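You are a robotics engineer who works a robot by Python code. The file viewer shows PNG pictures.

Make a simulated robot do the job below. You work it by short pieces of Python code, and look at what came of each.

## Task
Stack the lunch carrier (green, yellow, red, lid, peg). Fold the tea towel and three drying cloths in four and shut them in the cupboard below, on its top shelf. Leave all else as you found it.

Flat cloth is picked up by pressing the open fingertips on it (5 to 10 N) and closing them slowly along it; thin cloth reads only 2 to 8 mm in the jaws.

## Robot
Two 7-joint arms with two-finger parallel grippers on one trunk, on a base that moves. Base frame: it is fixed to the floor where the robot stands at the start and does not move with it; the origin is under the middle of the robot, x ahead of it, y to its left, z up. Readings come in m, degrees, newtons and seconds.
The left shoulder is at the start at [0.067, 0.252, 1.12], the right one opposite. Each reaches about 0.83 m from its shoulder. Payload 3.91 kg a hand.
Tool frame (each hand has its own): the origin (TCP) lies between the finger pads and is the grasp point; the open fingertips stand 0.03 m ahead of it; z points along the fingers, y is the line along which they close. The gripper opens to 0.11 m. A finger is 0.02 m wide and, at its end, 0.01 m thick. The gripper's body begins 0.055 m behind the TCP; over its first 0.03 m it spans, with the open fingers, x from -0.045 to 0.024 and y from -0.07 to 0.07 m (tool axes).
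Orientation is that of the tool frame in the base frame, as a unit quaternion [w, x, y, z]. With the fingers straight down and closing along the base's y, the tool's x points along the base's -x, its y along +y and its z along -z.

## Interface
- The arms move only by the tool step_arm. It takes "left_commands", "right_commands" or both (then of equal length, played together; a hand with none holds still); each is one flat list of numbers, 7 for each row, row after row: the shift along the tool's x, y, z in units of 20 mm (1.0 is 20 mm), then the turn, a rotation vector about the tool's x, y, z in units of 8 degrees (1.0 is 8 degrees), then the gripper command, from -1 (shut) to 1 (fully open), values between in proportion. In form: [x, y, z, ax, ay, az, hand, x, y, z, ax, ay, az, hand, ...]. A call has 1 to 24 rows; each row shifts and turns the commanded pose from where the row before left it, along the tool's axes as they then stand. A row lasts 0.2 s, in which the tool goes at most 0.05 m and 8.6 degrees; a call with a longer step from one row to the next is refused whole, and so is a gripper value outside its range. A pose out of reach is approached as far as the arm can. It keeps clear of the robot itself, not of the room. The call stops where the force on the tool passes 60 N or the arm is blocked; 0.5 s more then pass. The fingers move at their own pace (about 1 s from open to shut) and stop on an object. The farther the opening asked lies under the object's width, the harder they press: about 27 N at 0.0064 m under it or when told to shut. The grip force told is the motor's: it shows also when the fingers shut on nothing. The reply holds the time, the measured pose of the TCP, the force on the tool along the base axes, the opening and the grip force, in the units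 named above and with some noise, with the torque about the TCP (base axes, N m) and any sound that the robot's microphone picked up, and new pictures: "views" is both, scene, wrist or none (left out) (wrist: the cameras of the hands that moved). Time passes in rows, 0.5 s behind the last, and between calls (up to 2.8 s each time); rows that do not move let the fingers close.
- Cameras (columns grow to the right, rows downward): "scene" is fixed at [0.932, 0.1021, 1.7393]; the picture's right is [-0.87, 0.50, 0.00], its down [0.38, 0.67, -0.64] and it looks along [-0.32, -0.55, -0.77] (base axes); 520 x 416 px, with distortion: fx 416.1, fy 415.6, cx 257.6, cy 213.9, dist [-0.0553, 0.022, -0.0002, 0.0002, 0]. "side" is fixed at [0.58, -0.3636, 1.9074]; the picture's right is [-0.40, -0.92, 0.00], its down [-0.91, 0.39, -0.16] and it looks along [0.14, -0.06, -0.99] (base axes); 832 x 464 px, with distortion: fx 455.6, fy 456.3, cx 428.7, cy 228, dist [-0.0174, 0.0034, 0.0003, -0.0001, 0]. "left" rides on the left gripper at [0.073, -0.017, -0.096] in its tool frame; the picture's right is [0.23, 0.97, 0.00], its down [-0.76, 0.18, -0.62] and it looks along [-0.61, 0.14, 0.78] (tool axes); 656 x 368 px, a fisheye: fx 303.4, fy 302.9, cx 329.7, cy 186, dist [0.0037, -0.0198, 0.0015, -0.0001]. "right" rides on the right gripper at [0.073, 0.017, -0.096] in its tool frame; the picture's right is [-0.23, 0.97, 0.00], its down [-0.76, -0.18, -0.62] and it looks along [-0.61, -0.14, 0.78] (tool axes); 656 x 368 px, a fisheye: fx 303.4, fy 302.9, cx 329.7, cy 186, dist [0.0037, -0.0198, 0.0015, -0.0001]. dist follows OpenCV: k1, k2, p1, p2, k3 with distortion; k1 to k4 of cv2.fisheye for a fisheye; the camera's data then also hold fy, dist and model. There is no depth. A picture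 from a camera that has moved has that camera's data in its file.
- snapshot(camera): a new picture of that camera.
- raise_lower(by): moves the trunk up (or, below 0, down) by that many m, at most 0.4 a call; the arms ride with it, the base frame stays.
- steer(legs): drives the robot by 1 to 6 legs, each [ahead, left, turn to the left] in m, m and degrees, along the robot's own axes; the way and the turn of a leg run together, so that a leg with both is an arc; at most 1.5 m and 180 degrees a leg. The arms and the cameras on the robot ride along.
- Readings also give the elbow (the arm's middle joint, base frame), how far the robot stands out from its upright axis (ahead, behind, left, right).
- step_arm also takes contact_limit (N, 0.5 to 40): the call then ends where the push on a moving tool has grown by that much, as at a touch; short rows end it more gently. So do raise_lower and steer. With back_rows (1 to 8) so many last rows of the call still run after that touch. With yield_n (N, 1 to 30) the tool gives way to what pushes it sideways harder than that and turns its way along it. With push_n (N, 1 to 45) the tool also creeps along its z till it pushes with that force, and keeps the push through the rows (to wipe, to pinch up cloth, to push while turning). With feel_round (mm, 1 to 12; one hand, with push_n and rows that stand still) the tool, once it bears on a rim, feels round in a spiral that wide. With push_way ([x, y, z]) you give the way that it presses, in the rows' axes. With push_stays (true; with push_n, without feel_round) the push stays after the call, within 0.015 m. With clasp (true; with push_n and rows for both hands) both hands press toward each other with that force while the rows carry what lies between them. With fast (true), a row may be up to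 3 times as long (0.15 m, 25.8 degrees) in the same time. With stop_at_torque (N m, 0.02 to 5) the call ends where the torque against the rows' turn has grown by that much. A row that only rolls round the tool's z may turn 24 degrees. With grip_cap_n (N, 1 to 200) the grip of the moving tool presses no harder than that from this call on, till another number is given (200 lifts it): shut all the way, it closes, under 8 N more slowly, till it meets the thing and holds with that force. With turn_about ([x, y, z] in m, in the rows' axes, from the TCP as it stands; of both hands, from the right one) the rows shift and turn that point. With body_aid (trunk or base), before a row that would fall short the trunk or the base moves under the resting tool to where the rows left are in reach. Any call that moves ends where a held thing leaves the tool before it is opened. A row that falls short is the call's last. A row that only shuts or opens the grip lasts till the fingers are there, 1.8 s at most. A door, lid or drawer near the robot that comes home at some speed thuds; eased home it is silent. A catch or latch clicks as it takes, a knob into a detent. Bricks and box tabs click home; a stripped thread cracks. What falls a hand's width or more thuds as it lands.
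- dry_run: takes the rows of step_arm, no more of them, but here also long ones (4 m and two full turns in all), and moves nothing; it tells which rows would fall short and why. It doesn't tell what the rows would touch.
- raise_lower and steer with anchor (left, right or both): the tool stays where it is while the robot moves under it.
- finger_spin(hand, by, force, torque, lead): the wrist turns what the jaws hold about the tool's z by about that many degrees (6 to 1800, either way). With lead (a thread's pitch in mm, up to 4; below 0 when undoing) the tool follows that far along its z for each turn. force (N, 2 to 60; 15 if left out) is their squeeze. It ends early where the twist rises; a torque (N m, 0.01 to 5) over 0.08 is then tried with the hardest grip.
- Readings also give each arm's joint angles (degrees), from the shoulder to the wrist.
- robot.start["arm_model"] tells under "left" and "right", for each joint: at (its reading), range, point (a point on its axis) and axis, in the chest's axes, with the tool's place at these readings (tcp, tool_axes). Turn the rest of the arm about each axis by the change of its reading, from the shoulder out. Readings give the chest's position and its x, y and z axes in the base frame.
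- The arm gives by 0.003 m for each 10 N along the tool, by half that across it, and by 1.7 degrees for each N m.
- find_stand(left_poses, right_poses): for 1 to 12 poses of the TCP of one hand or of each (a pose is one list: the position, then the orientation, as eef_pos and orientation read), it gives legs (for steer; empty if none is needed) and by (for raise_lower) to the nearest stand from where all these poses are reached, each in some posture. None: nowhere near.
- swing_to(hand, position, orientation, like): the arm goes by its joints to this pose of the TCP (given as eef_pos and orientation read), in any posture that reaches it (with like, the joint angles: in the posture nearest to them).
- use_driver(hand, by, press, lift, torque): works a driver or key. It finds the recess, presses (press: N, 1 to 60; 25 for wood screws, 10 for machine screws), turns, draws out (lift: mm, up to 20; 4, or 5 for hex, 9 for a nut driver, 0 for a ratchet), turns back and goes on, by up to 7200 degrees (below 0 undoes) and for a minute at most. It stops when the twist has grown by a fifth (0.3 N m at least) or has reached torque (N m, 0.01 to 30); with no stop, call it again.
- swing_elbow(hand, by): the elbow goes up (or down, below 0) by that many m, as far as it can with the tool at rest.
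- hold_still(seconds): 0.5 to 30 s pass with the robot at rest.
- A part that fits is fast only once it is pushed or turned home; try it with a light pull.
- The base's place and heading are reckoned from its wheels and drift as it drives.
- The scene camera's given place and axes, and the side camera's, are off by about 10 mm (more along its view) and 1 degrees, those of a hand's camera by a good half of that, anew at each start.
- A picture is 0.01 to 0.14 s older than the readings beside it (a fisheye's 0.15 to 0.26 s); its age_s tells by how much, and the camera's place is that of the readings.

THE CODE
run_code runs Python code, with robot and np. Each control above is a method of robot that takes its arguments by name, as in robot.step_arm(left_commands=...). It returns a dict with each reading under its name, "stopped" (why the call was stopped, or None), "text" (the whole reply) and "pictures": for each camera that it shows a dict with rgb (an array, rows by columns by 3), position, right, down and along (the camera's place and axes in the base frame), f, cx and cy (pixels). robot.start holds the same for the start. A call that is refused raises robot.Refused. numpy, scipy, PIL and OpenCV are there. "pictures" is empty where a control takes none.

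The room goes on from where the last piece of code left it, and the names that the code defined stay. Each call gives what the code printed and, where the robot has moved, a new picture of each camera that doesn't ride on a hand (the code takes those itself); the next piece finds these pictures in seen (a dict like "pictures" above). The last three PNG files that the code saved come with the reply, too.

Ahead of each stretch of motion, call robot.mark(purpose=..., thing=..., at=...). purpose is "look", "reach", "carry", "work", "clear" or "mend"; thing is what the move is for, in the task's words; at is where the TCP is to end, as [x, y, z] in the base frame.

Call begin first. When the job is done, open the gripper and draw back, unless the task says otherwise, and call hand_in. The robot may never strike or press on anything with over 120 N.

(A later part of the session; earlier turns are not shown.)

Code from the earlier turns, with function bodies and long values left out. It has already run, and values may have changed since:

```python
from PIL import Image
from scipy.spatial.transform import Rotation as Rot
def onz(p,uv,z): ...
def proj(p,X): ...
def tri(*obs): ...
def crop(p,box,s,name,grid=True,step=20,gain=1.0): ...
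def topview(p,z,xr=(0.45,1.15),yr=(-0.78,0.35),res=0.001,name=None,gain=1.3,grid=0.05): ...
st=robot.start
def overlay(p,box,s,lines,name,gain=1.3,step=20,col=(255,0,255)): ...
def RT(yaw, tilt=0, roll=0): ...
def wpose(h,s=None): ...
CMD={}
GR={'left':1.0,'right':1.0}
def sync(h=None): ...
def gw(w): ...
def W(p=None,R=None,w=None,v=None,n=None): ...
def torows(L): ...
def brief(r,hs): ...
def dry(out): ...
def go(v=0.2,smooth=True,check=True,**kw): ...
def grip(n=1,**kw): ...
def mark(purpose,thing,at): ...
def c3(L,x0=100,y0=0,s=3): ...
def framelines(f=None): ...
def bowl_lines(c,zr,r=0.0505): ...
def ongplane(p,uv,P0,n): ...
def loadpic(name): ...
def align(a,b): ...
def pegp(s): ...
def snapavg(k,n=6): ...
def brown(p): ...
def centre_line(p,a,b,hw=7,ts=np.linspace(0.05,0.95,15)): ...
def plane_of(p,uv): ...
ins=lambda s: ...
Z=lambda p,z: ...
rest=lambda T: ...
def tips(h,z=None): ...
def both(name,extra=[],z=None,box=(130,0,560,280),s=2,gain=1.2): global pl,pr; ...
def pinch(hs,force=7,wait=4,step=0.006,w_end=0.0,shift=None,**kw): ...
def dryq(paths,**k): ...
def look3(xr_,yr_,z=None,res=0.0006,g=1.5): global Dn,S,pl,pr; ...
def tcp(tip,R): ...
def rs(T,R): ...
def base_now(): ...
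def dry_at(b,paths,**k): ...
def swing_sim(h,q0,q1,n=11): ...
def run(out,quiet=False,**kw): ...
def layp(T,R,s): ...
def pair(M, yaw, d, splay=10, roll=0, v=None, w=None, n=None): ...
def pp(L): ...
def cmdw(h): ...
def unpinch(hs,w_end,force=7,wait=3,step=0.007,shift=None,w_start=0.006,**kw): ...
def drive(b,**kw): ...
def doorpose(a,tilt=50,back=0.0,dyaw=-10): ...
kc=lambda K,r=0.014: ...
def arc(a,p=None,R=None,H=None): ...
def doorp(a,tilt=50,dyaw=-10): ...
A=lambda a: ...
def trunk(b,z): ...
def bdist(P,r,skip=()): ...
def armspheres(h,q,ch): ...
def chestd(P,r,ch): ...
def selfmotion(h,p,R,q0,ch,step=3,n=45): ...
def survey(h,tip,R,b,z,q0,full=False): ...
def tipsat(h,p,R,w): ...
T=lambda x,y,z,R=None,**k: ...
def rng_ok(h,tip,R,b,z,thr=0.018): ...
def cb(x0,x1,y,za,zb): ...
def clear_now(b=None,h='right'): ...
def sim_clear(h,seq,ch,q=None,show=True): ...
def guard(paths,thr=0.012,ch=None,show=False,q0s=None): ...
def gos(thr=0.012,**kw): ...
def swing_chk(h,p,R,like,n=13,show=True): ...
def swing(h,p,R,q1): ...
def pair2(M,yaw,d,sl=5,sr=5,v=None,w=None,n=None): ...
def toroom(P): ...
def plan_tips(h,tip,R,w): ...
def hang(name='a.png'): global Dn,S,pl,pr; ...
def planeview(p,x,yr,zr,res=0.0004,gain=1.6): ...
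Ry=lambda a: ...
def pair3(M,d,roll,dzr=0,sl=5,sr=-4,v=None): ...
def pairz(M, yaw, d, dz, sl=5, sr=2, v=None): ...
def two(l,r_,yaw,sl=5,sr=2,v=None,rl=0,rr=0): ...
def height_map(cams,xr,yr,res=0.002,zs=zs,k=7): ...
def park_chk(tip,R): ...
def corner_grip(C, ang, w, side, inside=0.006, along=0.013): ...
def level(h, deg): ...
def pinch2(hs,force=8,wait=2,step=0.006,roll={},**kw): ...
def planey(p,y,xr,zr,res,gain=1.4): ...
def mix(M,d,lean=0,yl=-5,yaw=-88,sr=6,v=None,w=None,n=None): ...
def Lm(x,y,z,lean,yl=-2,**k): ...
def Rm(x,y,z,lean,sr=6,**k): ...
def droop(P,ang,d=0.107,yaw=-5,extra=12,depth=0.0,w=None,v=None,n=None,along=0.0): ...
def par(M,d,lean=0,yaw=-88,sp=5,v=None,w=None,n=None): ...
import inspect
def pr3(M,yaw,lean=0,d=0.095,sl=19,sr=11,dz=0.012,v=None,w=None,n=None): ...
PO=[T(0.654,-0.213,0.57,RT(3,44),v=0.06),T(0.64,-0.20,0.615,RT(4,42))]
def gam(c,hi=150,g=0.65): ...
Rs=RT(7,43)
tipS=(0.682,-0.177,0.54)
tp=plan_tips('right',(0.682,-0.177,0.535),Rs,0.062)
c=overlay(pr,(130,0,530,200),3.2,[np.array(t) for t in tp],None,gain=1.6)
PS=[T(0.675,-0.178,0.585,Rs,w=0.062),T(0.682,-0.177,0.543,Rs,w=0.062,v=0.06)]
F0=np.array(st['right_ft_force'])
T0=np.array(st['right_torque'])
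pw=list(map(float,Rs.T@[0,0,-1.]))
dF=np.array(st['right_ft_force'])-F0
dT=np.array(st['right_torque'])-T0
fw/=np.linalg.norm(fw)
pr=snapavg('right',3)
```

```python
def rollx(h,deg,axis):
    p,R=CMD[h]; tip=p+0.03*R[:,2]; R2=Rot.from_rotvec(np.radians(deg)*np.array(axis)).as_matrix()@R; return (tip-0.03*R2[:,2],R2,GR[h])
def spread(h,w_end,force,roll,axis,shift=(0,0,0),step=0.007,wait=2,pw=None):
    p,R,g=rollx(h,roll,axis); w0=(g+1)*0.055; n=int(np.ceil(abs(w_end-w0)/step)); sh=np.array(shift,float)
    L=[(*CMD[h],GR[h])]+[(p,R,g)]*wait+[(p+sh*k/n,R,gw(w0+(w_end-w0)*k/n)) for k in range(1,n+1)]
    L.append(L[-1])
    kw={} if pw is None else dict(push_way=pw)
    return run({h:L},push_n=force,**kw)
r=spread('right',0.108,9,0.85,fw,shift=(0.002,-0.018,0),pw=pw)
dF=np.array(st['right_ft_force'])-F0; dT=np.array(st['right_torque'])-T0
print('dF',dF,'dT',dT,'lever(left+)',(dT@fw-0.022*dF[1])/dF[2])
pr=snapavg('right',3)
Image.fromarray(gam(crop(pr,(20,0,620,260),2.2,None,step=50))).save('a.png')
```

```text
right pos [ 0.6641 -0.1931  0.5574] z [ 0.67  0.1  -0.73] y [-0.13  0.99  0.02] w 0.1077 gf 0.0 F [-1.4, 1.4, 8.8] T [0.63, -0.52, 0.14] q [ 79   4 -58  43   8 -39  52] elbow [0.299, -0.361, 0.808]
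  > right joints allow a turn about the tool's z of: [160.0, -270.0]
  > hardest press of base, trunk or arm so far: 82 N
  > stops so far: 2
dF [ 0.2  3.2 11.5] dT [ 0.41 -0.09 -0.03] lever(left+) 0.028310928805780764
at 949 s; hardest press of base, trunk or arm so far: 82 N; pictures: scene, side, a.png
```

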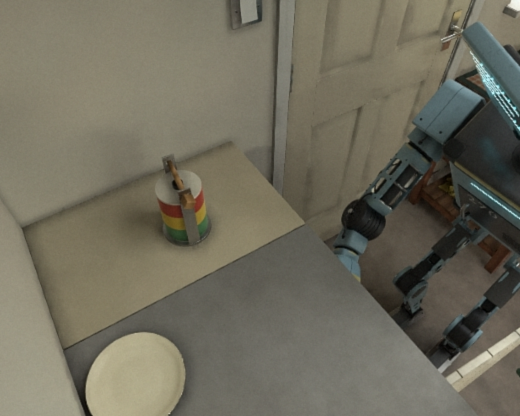

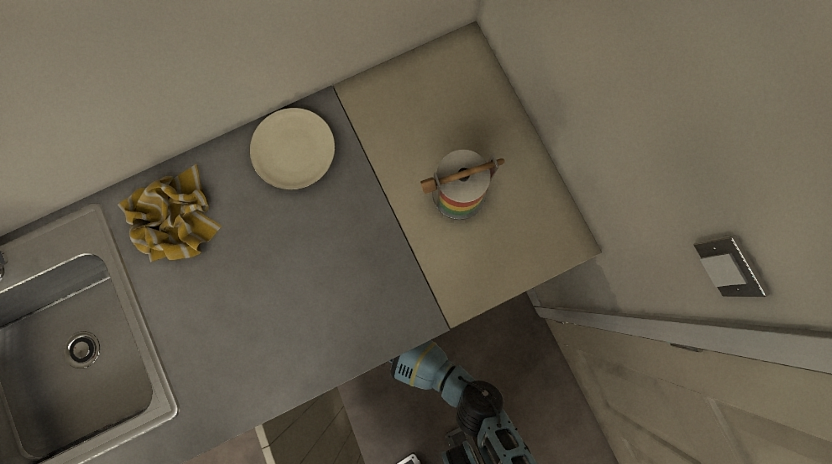

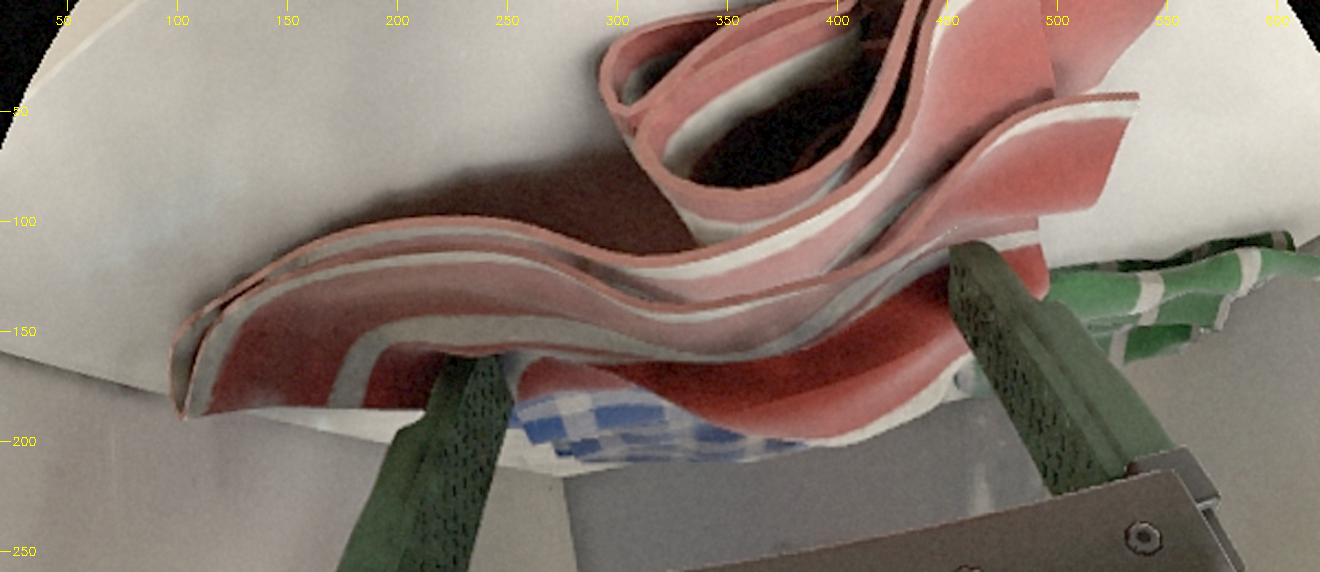

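```python
p1=pr
mark('mend','red drying cloth',tcp((0.575,-0.2,0.6),RT(5,42)))
PO=[T(0.682,-0.193,0.562,RT(7,43),v=0.06),T(0.65,-0.197,0.60,RT(6,42),w=0.09),T(0.565,-0.20,0.60,RT(5,40),w=0.07)]
r=gos(right=PO,v=0.12)
p2=pr=snapavg('right',6)
Image.fromarray(gam(crop(pr,(150,0,510,220),3.6,None,step=20))).save('a.png')
Image.fromarray(gam(topview(pr,0.533,(0.54,0.82),(-0.35,0.0),0.0004,None,gain=1.0))).save('b.png')
```

```text
clearance 0.026 right0rwall8
right pos [ 0.5449 -0.2054  0.6216] z [ 0.63  0.04 -0.77] y [-0.08  1.   -0.02] w 0.0703 gf 0.0 F [-1.6, -1.5, -3.0] T [0.18, -0.41, 0.14] q [ 68  19 -59  91   4 -73  59] elbow [0.254, -0.4519, 0.772]
  > right joints allow a turn about the tool's z of: [140.0, -300.0]
  > hardest press of base, trunk or arm so far: 82 N
  > stops so far: 2
at 952 s; hardest press of base, trunk or arm so far: 82 N; pictures: scene, side, a.png, b.png
```

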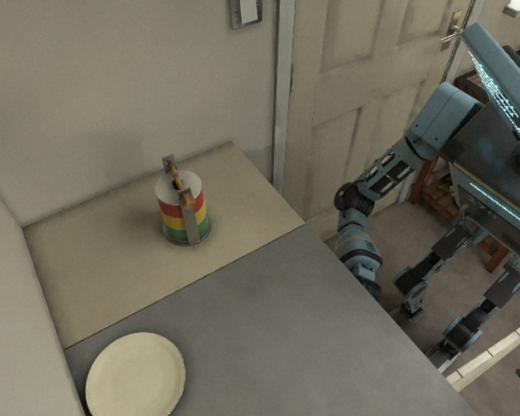

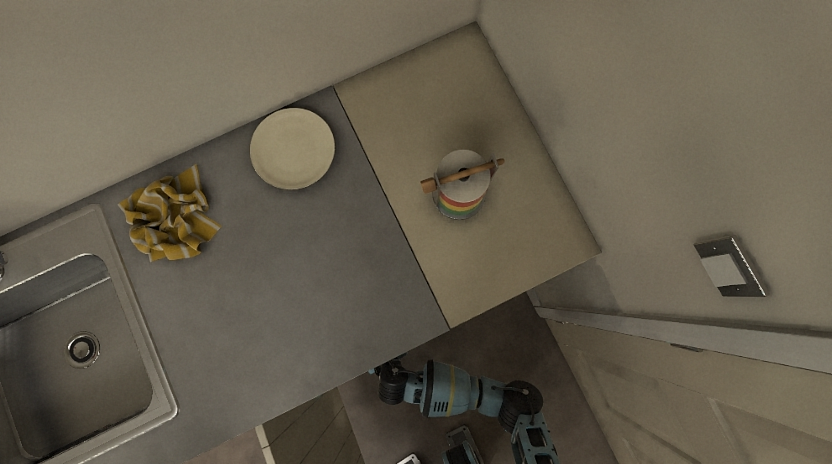

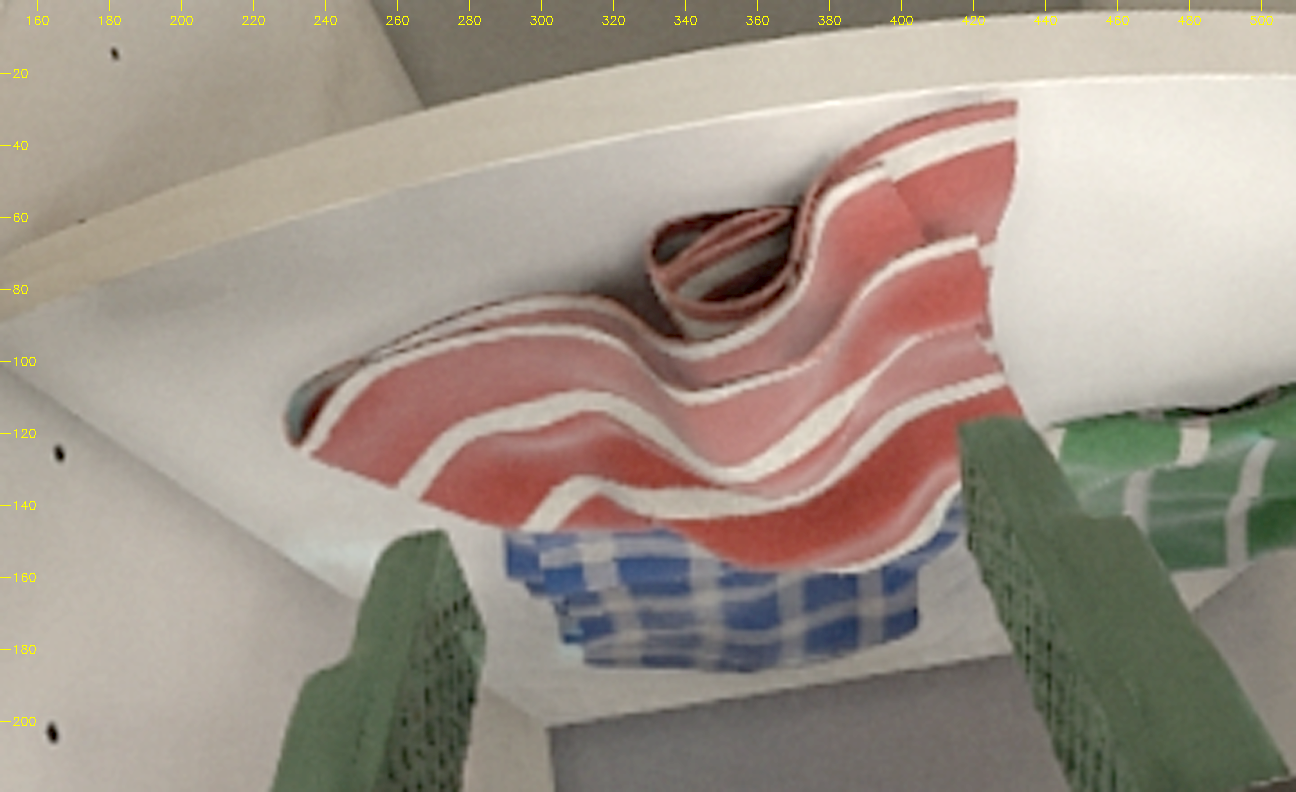

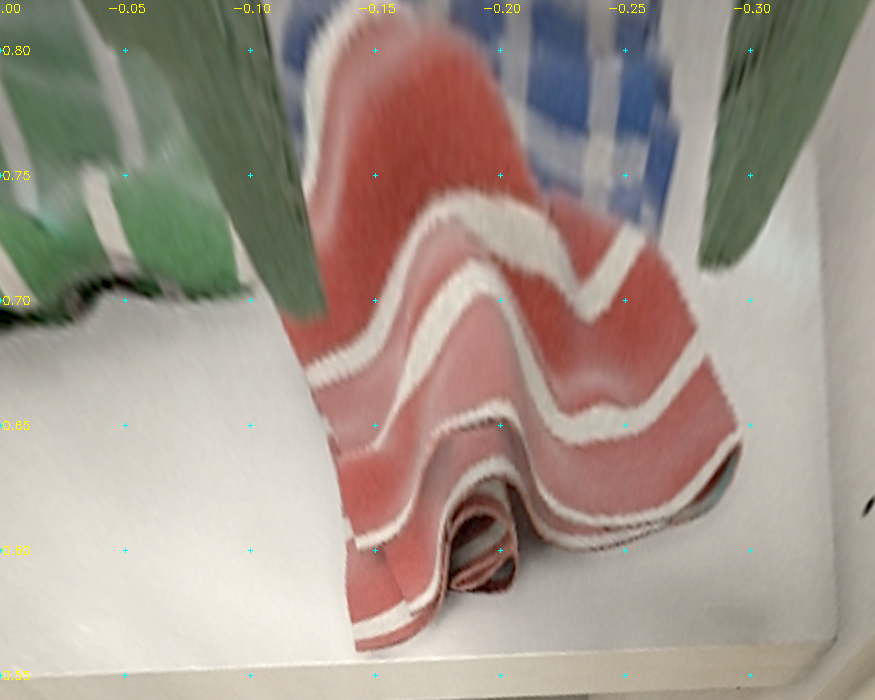

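```python
p2=pr=snapavg('right',10)
Image.fromarray(gam(crop(pr,(310,20,450,120),9,None,step=10),hi=160,g=0.6)).save('a.png')
Image.fromarray(gam(crop(p1,(270,0,560,150),4.5,None,step=20),hi=160,g=0.6)).save('b.png')
for nm,a,b in [('looptip',(292,30),(329,70)),('archtop',(358,85),(355,87)),('AB',(308,60),(334,79)),('L1corner',(537,43),(421,65)),('toploop',(103,188),(232,123)),('L2ridge',(318,117),(342,94)),('L1ridge',(325,138),(343,109))]:
    print(nm,tri((p1,a),(p2,b)))
print(onz(p2,(432,28),0.526),onz(p2,(345,58),0.524),onz(p2,(370,57),0.526))
```

```text
looptip (array([ 0.6062, -0.2051,  0.5232]), [0.002, 0.002])
archtop (array([ 0.5845, -0.1931,  0.5543]), [0.0002, 0.0002])
AB (array([ 0.6969, -0.2024,  0.4744]), [0.0019, 0.0019])
L1corner (array([ 0.5879, -0.1474,  0.5437]), [0.0019, 0.0019])
toploop (array([ 0.6271, -0.2876,  0.5444]), [0.0033, 0.0033])
L2ridge (array([ 0.5778, -0.2011,  0.5615]), [0.0006, 0.0006])
L1ridge (array([ 0.6174, -0.2009,  0.5515]), [0.0009, 0.0009])
[ 0.5686 -0.1384  0.526 ] [ 0.5943 -0.1949  0.524 ] [ 0.5943 -0.178   0.526 ]
at 952 s; hardest press of base, trunk or arm so far: 82 N; pictures: a.png, b.png
```

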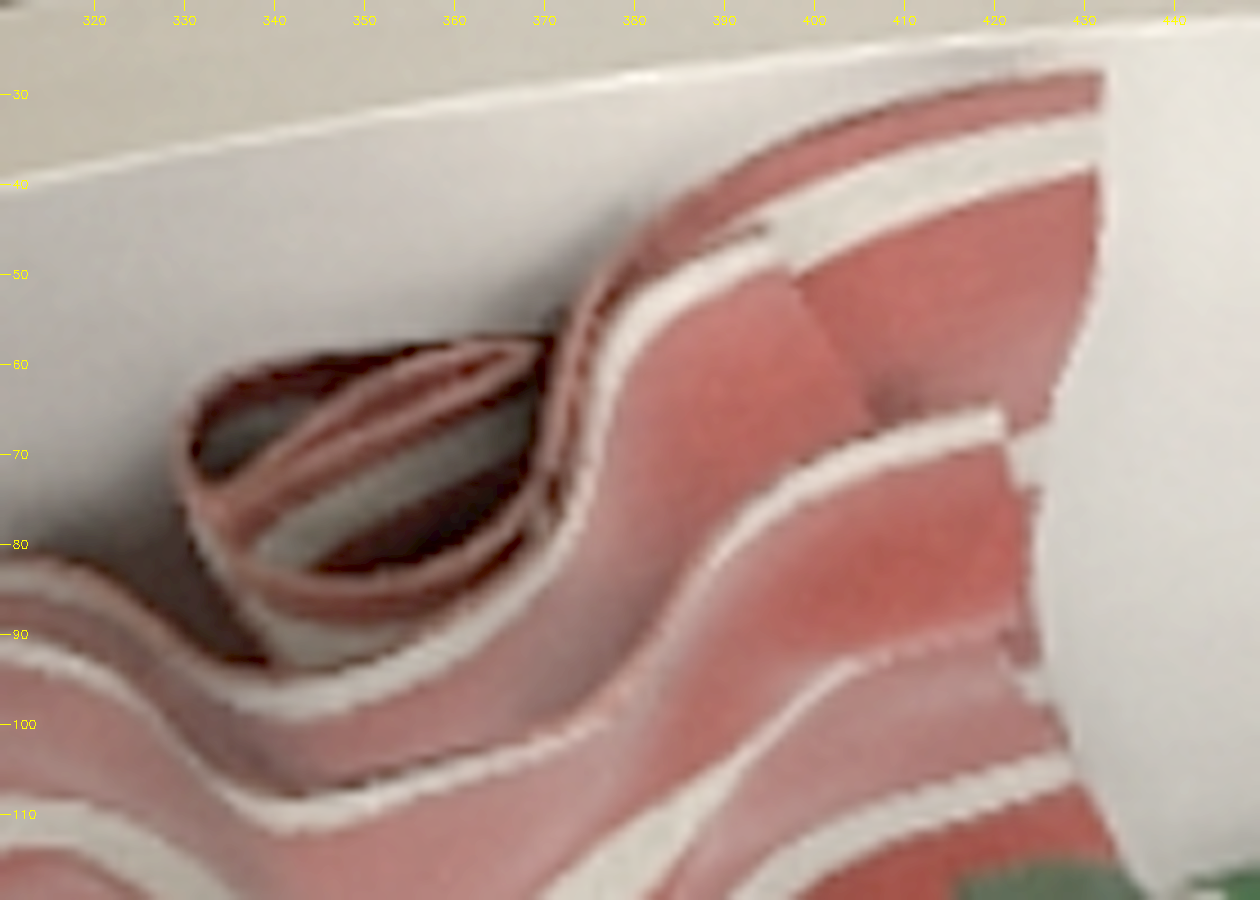

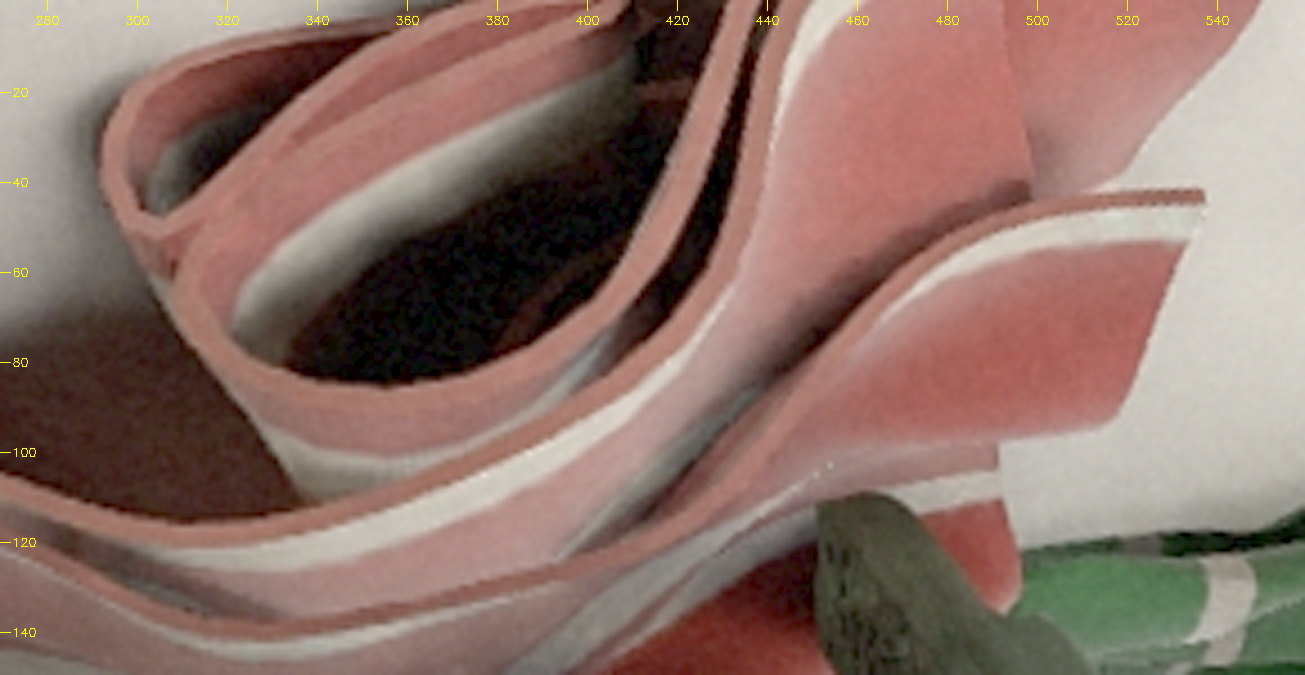

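```python
def two(PLf,PRf,tilt,**k):
    PLf=np.array(PLf,float); PRf=np.array(PRf,float); y=PLf-PRf; d=np.linalg.norm(y); y/=d
    f=np.cross(y,[0,0,1.]); f/=np.linalg.norm(f); dn=np.cross(y,f)
    if dn[2]>0: dn=-dn
    z=np.sin(np.radians(tilt))*f+np.cos(np.radians(tilt))*dn
    R=np.column_stack([np.cross(y,z),y,z]); m=(PLf+PRf)/2
    return W(m-0.03*z,R,float(d-0.01),**k)
H1=two((0.568,-0.146,0.559),(0.562,-0.189,0.549),63)
H2=two((0.620,-0.149,0.551),(0.612,-0.193,0.542),63)
H3=two((0.621,-0.148,0.539),(0.612,-0.193,0.542),63)
H4=two((0.621,-0.148,0.539),(0.638,-0.266,0.541),63)
print(H1['R'].round(2),H1['w'])
H0=two((0.555,-0.150,0.585),(0.553,-0.205,0.58),52)
print(dryq(dict(right=[H0,H1,H2,H3,H4]))); print(guard(dict(right=[H0,H1,H2,H3,H4]),-1,show=True))
```

```text
[[-0.42  0.13  0.9 ]
 [ 0.26  0.97 -0.02]
 [-0.87  0.22 -0.44]] 0.03455333881989092
every row is in reach
   right 0 [ 0.53  -0.178  0.601] min 0.083 rwall14 [ 60  17 -59  89 -17 -66  77] elbow [ 0.22 -0.44  0.75] err 0.000
   right 1 [ 0.538 -0.167  0.567] min 0.094 shelf14 [ 56  10 -59  75 -41 -58 100] elbow [ 0.2  -0.41  0.73] err 0.000
   right 2 [ 0.589 -0.169  0.56 ] min 0.058 shelf14 [ 63   5 -57  61 -40 -53 102] elbow [ 0.23 -0.37  0.75] err 0.000
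   right 3 [ 0.59  -0.164  0.554] min 0.049 shelf13 [ 66   0 -60  52 -40 -61  92] elbow [ 0.24 -0.34  0.76] err 0.000
   right 4 [ 0.603 -0.211  0.554] min 0.042 rwall14 [ 65  16 -62  66 -33 -40  85] elbow [ 0.24 -0.44  0.76] err 0.000
(np.float64(0.04151490992474239), 'right4rwall14')
at 952 s; hardest press of base, trunk or arm so far: 82 N; pictures: scene, side
```

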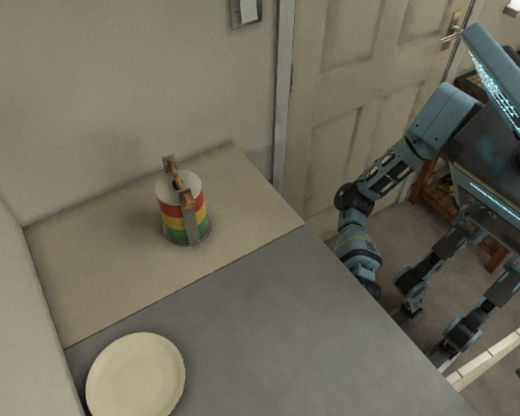

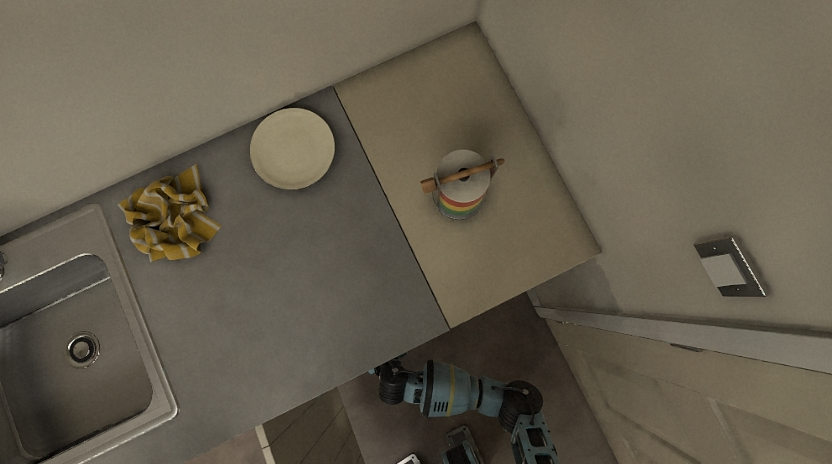

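```python
mark('mend','red drying cloth',H2['p'])
r=gos(right=[H0,H1],v=0.08)
p3=pr=snapavg('right',8)
Image.fromarray(gam(crop(pr,(220,60,480,220),5,None,step=20),hi=160,g=0.6)).save('a.png')
print(pr['position'])
```

```text
clearance 0.083 right0rwall14
right pos [ 0.5369 -0.1707  0.5657] z [ 0.89 -0.04 -0.45] y [0.14 0.97 0.2 ] w 0.0344 gf 0.0 F [-1.5, -2.0, -3.6] T [0.11, -0.52, 0.28] q [ 58   8 -61  74 -40 -60 100] elbow [0.2018, -0.3941, 0.7339]
  > right joints allow a turn about the tool's z of: [90.0, -330.0]
  > hardest press of base, trunk or arm so far: 82 N
  > stops so far: 2
[ 0.4172 -0.139   0.5453]
at 954 s; hardest press of base, trunk or arm so far: 82 N; pictures: scene, side, a.png
```

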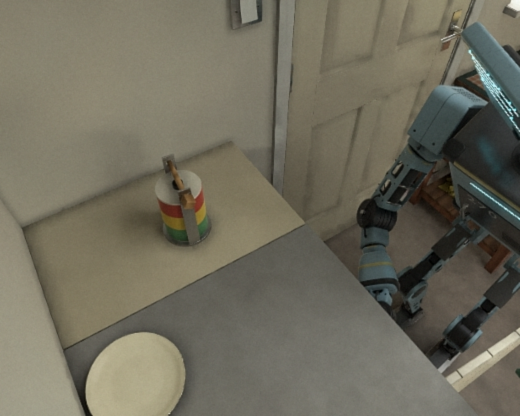

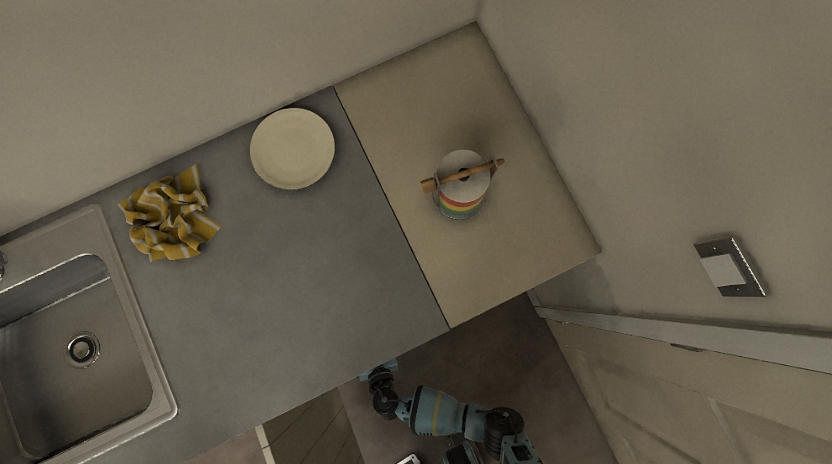

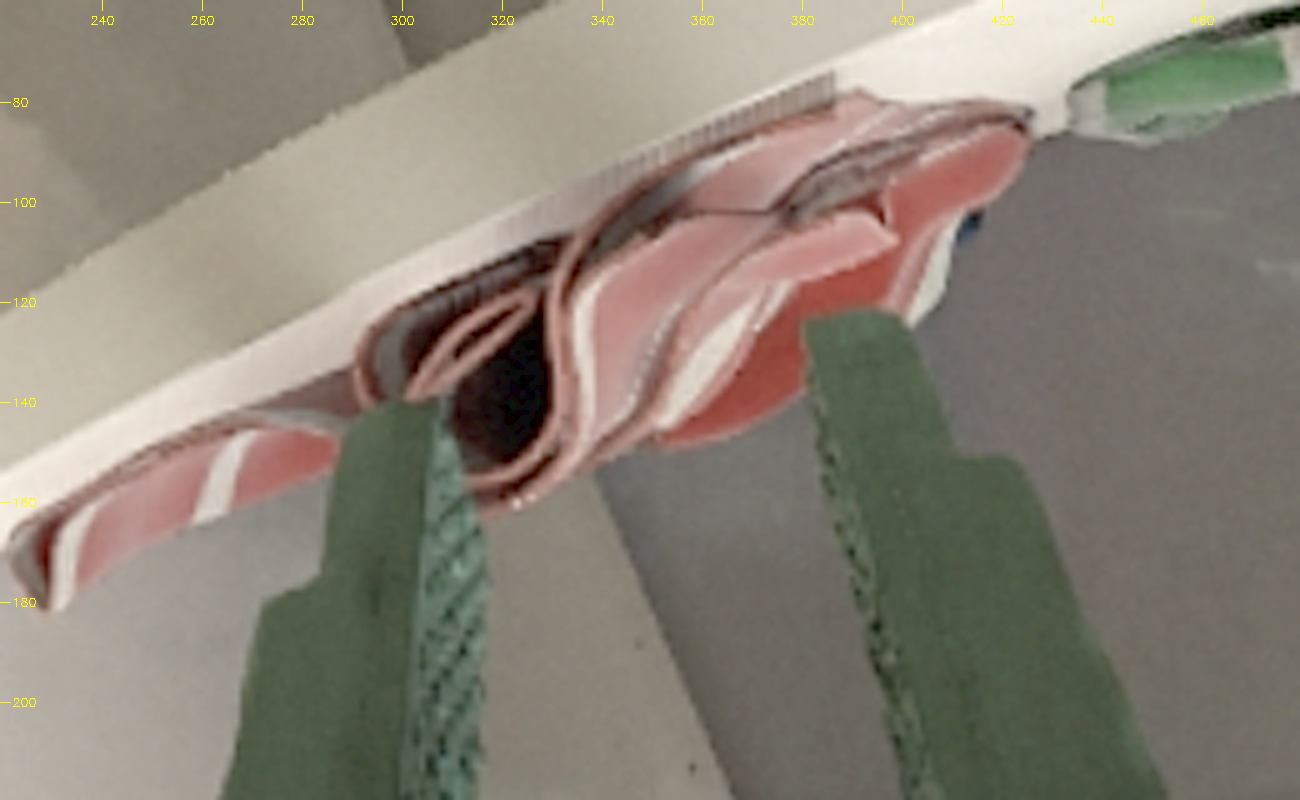

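```python
for nm,a,b in [('BC',(326,118),(368,58)),('looptip',(291,133),(329,69)),('L3corner',(392,78),(432,27)),('L2corner',(358,102),(395,45)),('L1corner',(399,107),(421,64)),('toploop',(229,182),(232,123)),('archtop',(318,155),(353,84))]:
    print(nm,tri((p3,a),(p2,b)))
def planex(p,uv,x):
    a=onz(p,uv,0.0); c=np.array(p['position']); d=a-c
    if d[0]<0: d=-d
    return c+d*(x-c[0])/d[0]
def ray_at_x(p,uv,x):
    from scipy.optimize import least_squares
    s=least_squares(lambda v:proj(p,np.array([[x,v[0],v[1]]]))[0]-np.array(uv),[-0.19,0.54]); return np.array([x,*s.x]).round(4)
for nm,u in [('BC',(326,118)),('leftwall',(329,135)),('roof',(318,155)),('floor mid',(313,133)),('floor right',(303,139)),('loop',(291,133))]:
    print(nm,ray_at_x(p3,u,0.586))
p,R=wpose('right'); tip=p+0.03*R[:,2]; w=st['right_gripper_width']
print('Rf',tip-(w/2+0.005)*R[:,1],'Lf',tip+(w/2+0.005)*R[:,1])
print('seen Rf lower edge',ray_at_x(p3,(298,140),0.557), 'model',tip-(w/2+0.005)*R[:,1]+0.01*R[:,0])
print('seen Lf lower edge',ray_at_x(p3,(391,122),0.563), 'model',tip+(w/2+0.005)*R[:,1]+0.01*R[:,0])
tp=plan_tips('right',tip,R,w)
overlay(p3,(220,60,480,220),5,[np.array(t) for t in tp],'a.png',gain=1.6)
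```

```text
BC (array([ 0.5831, -0.1812,  0.5345]), [0.0001, 0.0001])
looptip (array([ 0.5908, -0.207 ,  0.5333]), [0.0002, 0.0002])
L3corner (array([ 0.5631, -0.1397,  0.5304]), [0.0011, 0.0011])
L2corner (array([ 0.5759, -0.1619,  0.5332]), [0.002, 0.002])
L1corner (array([ 0.5863, -0.1445,  0.5433]), [0.0033, 0.0033])
toploop (array([ 0.6214, -0.2868,  0.5439]), [0.0001, 0.0001])
archtop (array([ 0.5833, -0.1942,  0.5522]), [0.0004, 0.0004])
BC [ 0.586  -0.182   0.5343]
leftwall [ 0.586  -0.1845  0.544 ]
roof [ 0.586  -0.1955  0.5521]
floor mid [ 0.586  -0.1928  0.5391]
floor right [ 0.586  -0.1999  0.5398]
loop [ 0.586  -0.2053  0.5335]
Rf [ 0.5605 -0.1933  0.5477] Lf [ 0.5669 -0.1503  0.5568]
seen Rf lower edge [ 0.557  -0.1921  0.5402] model [ 0.5562 -0.1908  0.539 ]
seen Lf lower edge [ 0.563  -0.1477  0.5502] model [ 0.5626 -0.1478  0.5481]
at 954 s; hardest press of base, trunk or arm so far: 82 N; pictures: a.png
```

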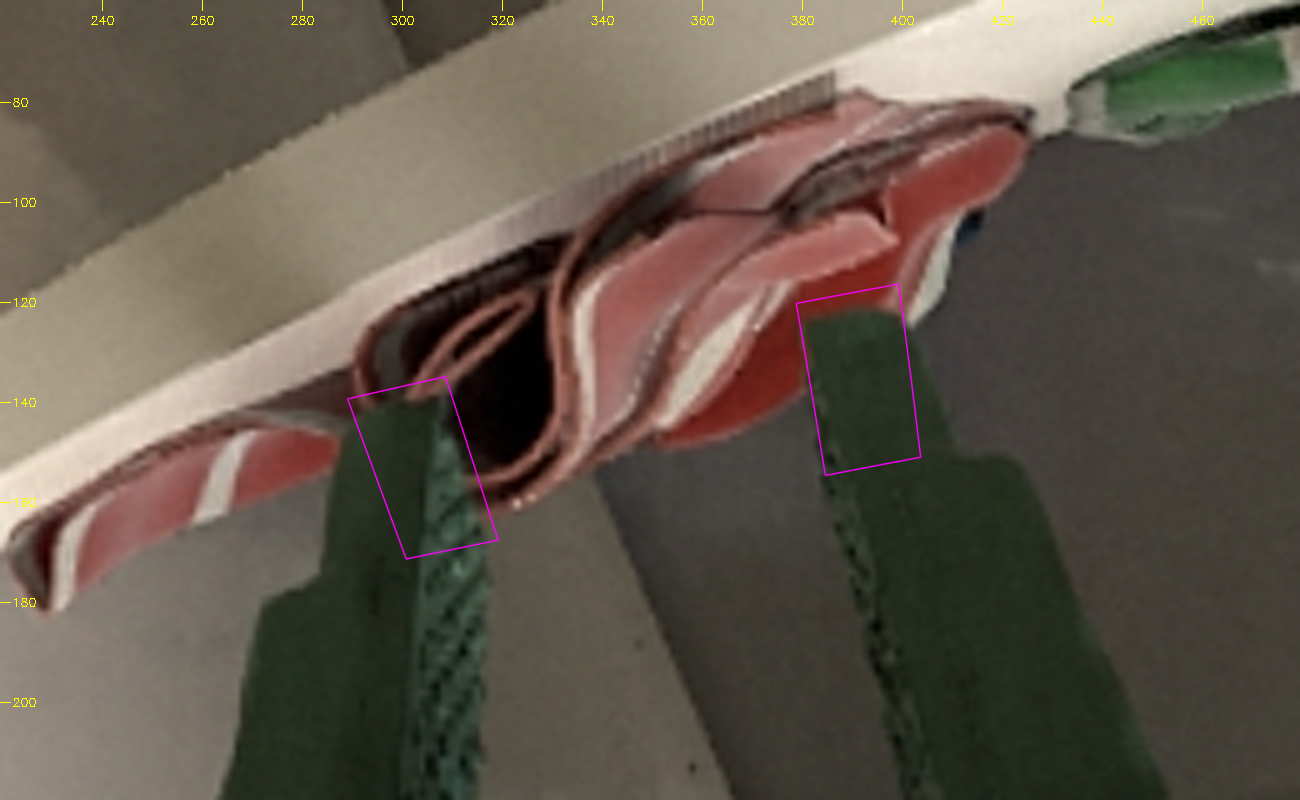

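```python
sync()
def rf(PRf,yaw,tilt,rho,w,**k):
    R=RT(yaw,tilt)@Rot.from_euler('z',rho,degrees=True).as_matrix()
    m=np.array(PRf,float)+(w/2+0.005)*R[:,1]
    return W(m-0.03*R[:,2],R,w,**k)
print(rf((0,0,0),-3,66,38,0.035)['R'].round(2))
G1=rf((0.570,-0.1915,0.547),-3,66,38,0.035)
G2=rf((0.587,-0.1920,0.5440),-3,66,38,0.035,v=0.03)
G3=rf((0.598,-0.1925,0.5430),-3,66,36,0.035,v=0.03)
print(dryq(dict(right=[G1,G2,G3]))); print(guard(dict(right=[G1,G2,G3]),-1,show=True))
def lowpts(w_):
    R=w_['R']; p=w_['p']; out=[]
    for x in(-0.045,0.024):
        for y in(-0.07,0.07):
            out.append(p+R@np.array([x,y,-0.055]))
    return np.array(out).round(3)
print(lowpts(G3))
```

```text
[[-0.29  0.29  0.91]
 [ 0.63  0.77 -0.05]
 [-0.72  0.56 -0.41]]
every row is in reach
   right 0 [ 0.549 -0.173  0.572] min 0.084 shelf14 [ 55   8 -54  73 -46 -56 123] elbow [ 0.19 -0.4   0.73] err 0.000
   right 1 [ 0.566 -0.173  0.569] min 0.069 shelf14 [ 57   7 -54  69 -46 -53 124] elbow [ 0.2  -0.39  0.73] err 0.000
   right 2 [ 0.577 -0.173  0.567] min 0.061 shelf14 [ 59   6 -54  66 -45 -52 123] elbow [ 0.21 -0.39  0.74] err 0.000
(np.float64(0.060803398671367644), 'right2shelf14')
[[ 0.521 -0.253  0.585]
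 [ 0.56  -0.142  0.661]
 [ 0.5   -0.212  0.534]
 [ 0.539 -0.1    0.61 ]]
at 954 s; hardest press of base, trunk or arm so far: 82 N; pictures: scene, side
```

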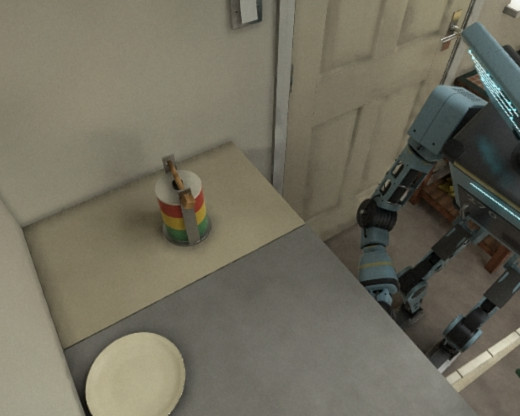

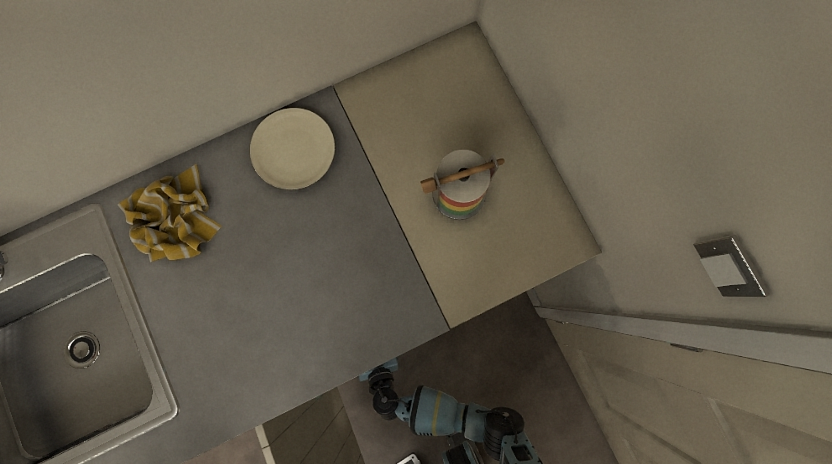

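```python
G1=rf((0.574,-0.1915,0.546),-3,66,38,0.035)
r=gos(right=[G1],v=0.05)
p4=pr=snapavg('right',8)
Image.fromarray(gam(crop(pr,(220,60,480,220),5,None,step=20),hi=160,g=0.6)).save('a.png')
def fingers():
    p,R=wpose('right'); tip=p+0.03*R[:,2]; w=st['right_gripper_width']
    print('Rf',(tip-(w/2+0.005)*R[:,1]).round(4),'Lf',(tip+(w/2+0.005)*R[:,1]).round(4))
fingers(); print(pr['position'])
```

```text
clearance 0.080 right0shelf14
right pos [ 0.5538 -0.1732  0.5701] z [ 0.91 -0.05 -0.41] y [0.29 0.78 0.56] w 0.0344 gf 0.0 F [-1.6, -1.9, -3.8] T [0.09, -0.54, 0.27] q [ 56   5 -55  70 -47 -56 124] elbow [0.1951, -0.3802, 0.729]
  > right joints allow a turn about the tool's z of: [60.0, -350.0]
  > hardest press of base, trunk or arm so far: 82 N
  > stops so far: 2
Rf [ 0.5748 -0.1919  0.5455] Lf [ 0.5876 -0.1574  0.5704]
[ 0.4439 -0.1135  0.5601]
at 955 s; hardest press of base, trunk or arm so far: 82 N; pictures: scene, side, a.png
```

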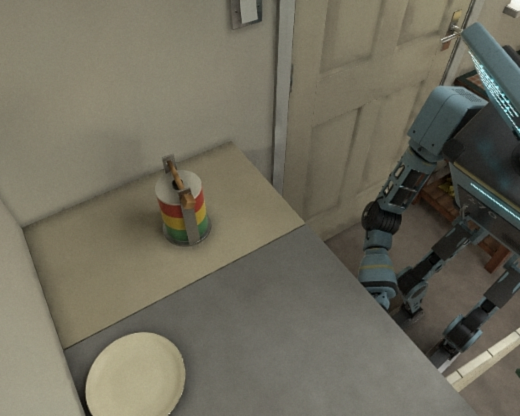

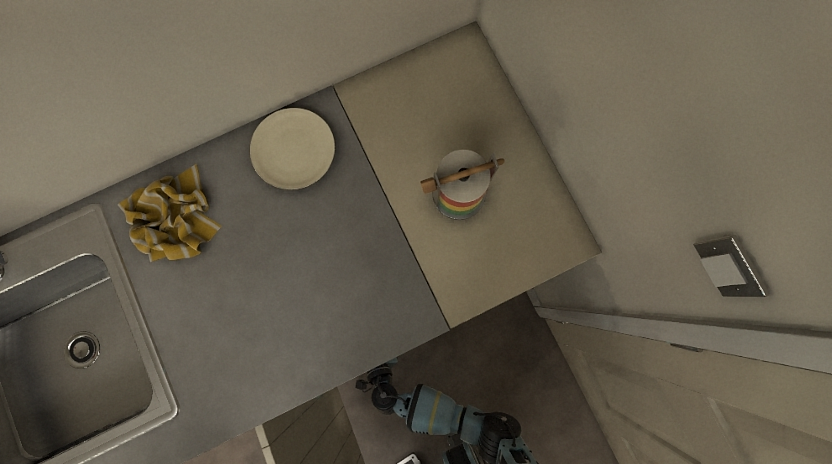

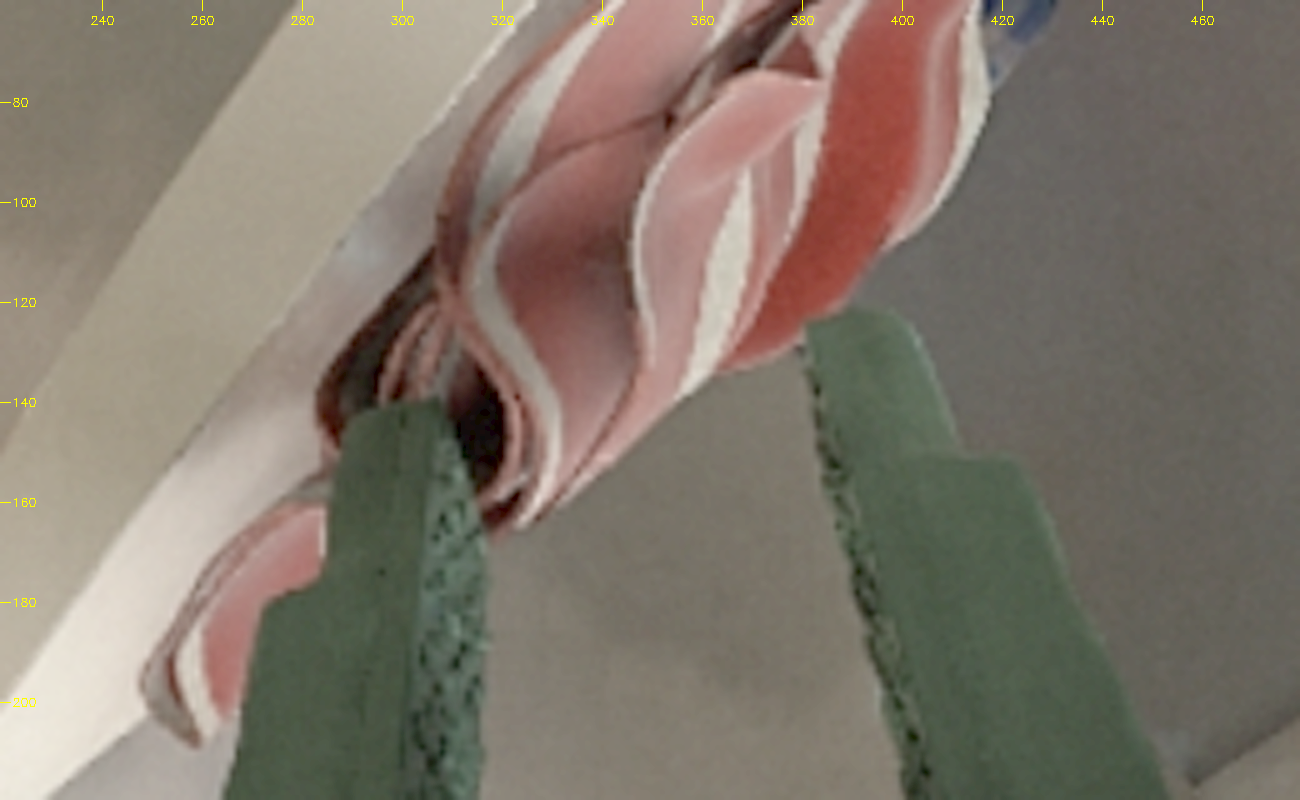

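```python
def rect(PRf,R,hx=0.0085,hy=0.0047):
    c=np.array(PRf); pts=[c+sx*hx*R[:,0]+sy*hy*R[:,1] for sx,sy in[(1,1),(1,-1),(-1,-1),(-1,1),(1,1)]]
    return np.array(pts)
R=G1['R']
c=rect((0.585,-0.1920,0.5445),R)
# slide each corner along the travel direction to the rim plane
d=np.array([1,-0.03,-0.13]); c2=np.array([q+d*(0.585-q[0]) for q in c])
a=overlay(p4,(260,100,360,190),7,[c2,rect((0.5748,-0.1919,0.5455),R)],None,gain=1.9)
b=overlay(p3,(270,95,370,185),7,[c2],None,gain=1.9)
Image.fromarray(np.hstack([a,b])).save('a.png')
```

```text
at 955 s; hardest press of base, trunk or arm so far: 82 N; pictures: a.png
```

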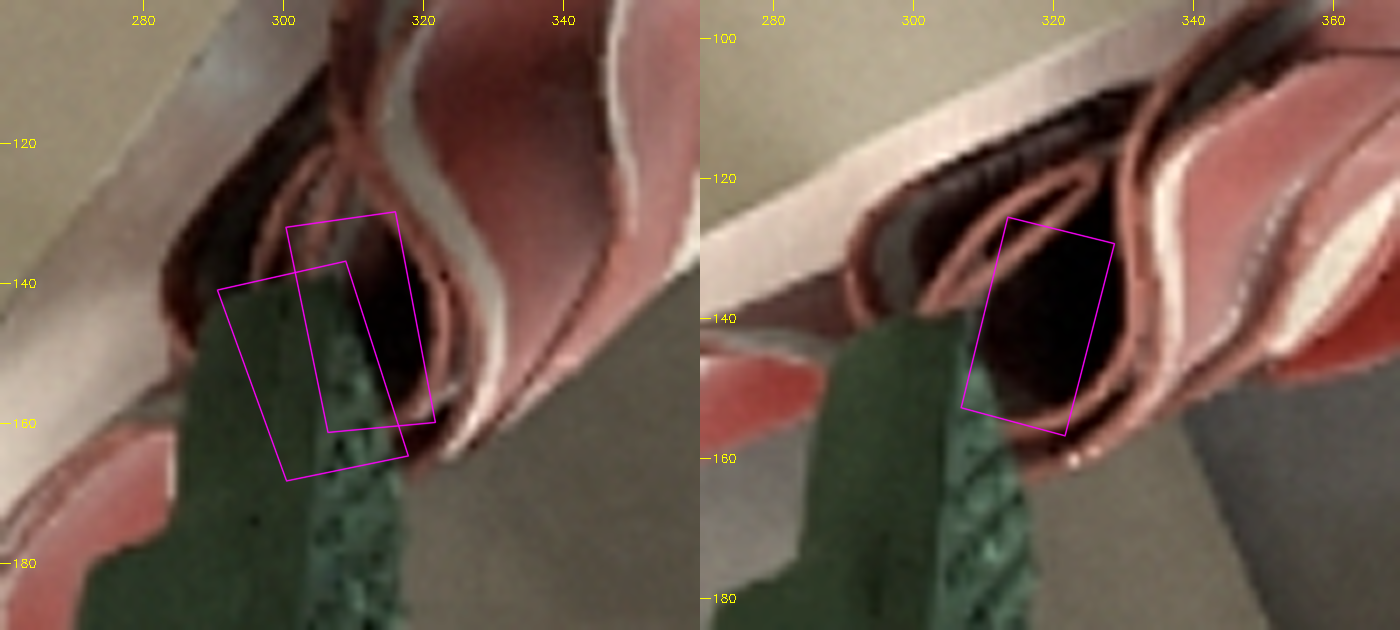

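```python
G2=[rf((0.583,-0.1918,0.5434),-3,66,38,0.035,v=0.02),rf((0.591,-0.1922,0.5445),-3,66,38,0.035,v=0.02),rf((0.605,-0.193,0.5435),-3,66,34,0.035,v=0.025)]
r=gos(right=G2,v=0.03)
p5=pr=snapavg('right',6)
Image.fromarray(gam(crop(pr,(200,20,480,230),4.5,None,step=20),hi=160,g=0.6)).save('a.png')
fingers()
```

```text
clearance 0.057 right2shelf14
right pos [ 0.5836 -0.1731  0.5671] z [ 0.91 -0.05 -0.41] y [0.27 0.82 0.51] w 0.0344 gf 0.0 F [-1.7, -2.2, -3.7] T [0.1, -0.52, 0.3] q [ 60   3 -54  63 -46 -53 122] elbow [0.2151, -0.3659, 0.7409]
  > right joints allow a turn about the tool's z of: [60.0, -350.0]
  > hardest press of base, trunk or arm so far: 82 N
  > stops so far: 2
Rf [ 0.6049 -0.1927  0.5436] Lf [ 0.617  -0.1565  0.5662]
at 958 s; hardest press of base, trunk or arm so far: 82 N; pictures: scene, side, a.png
```

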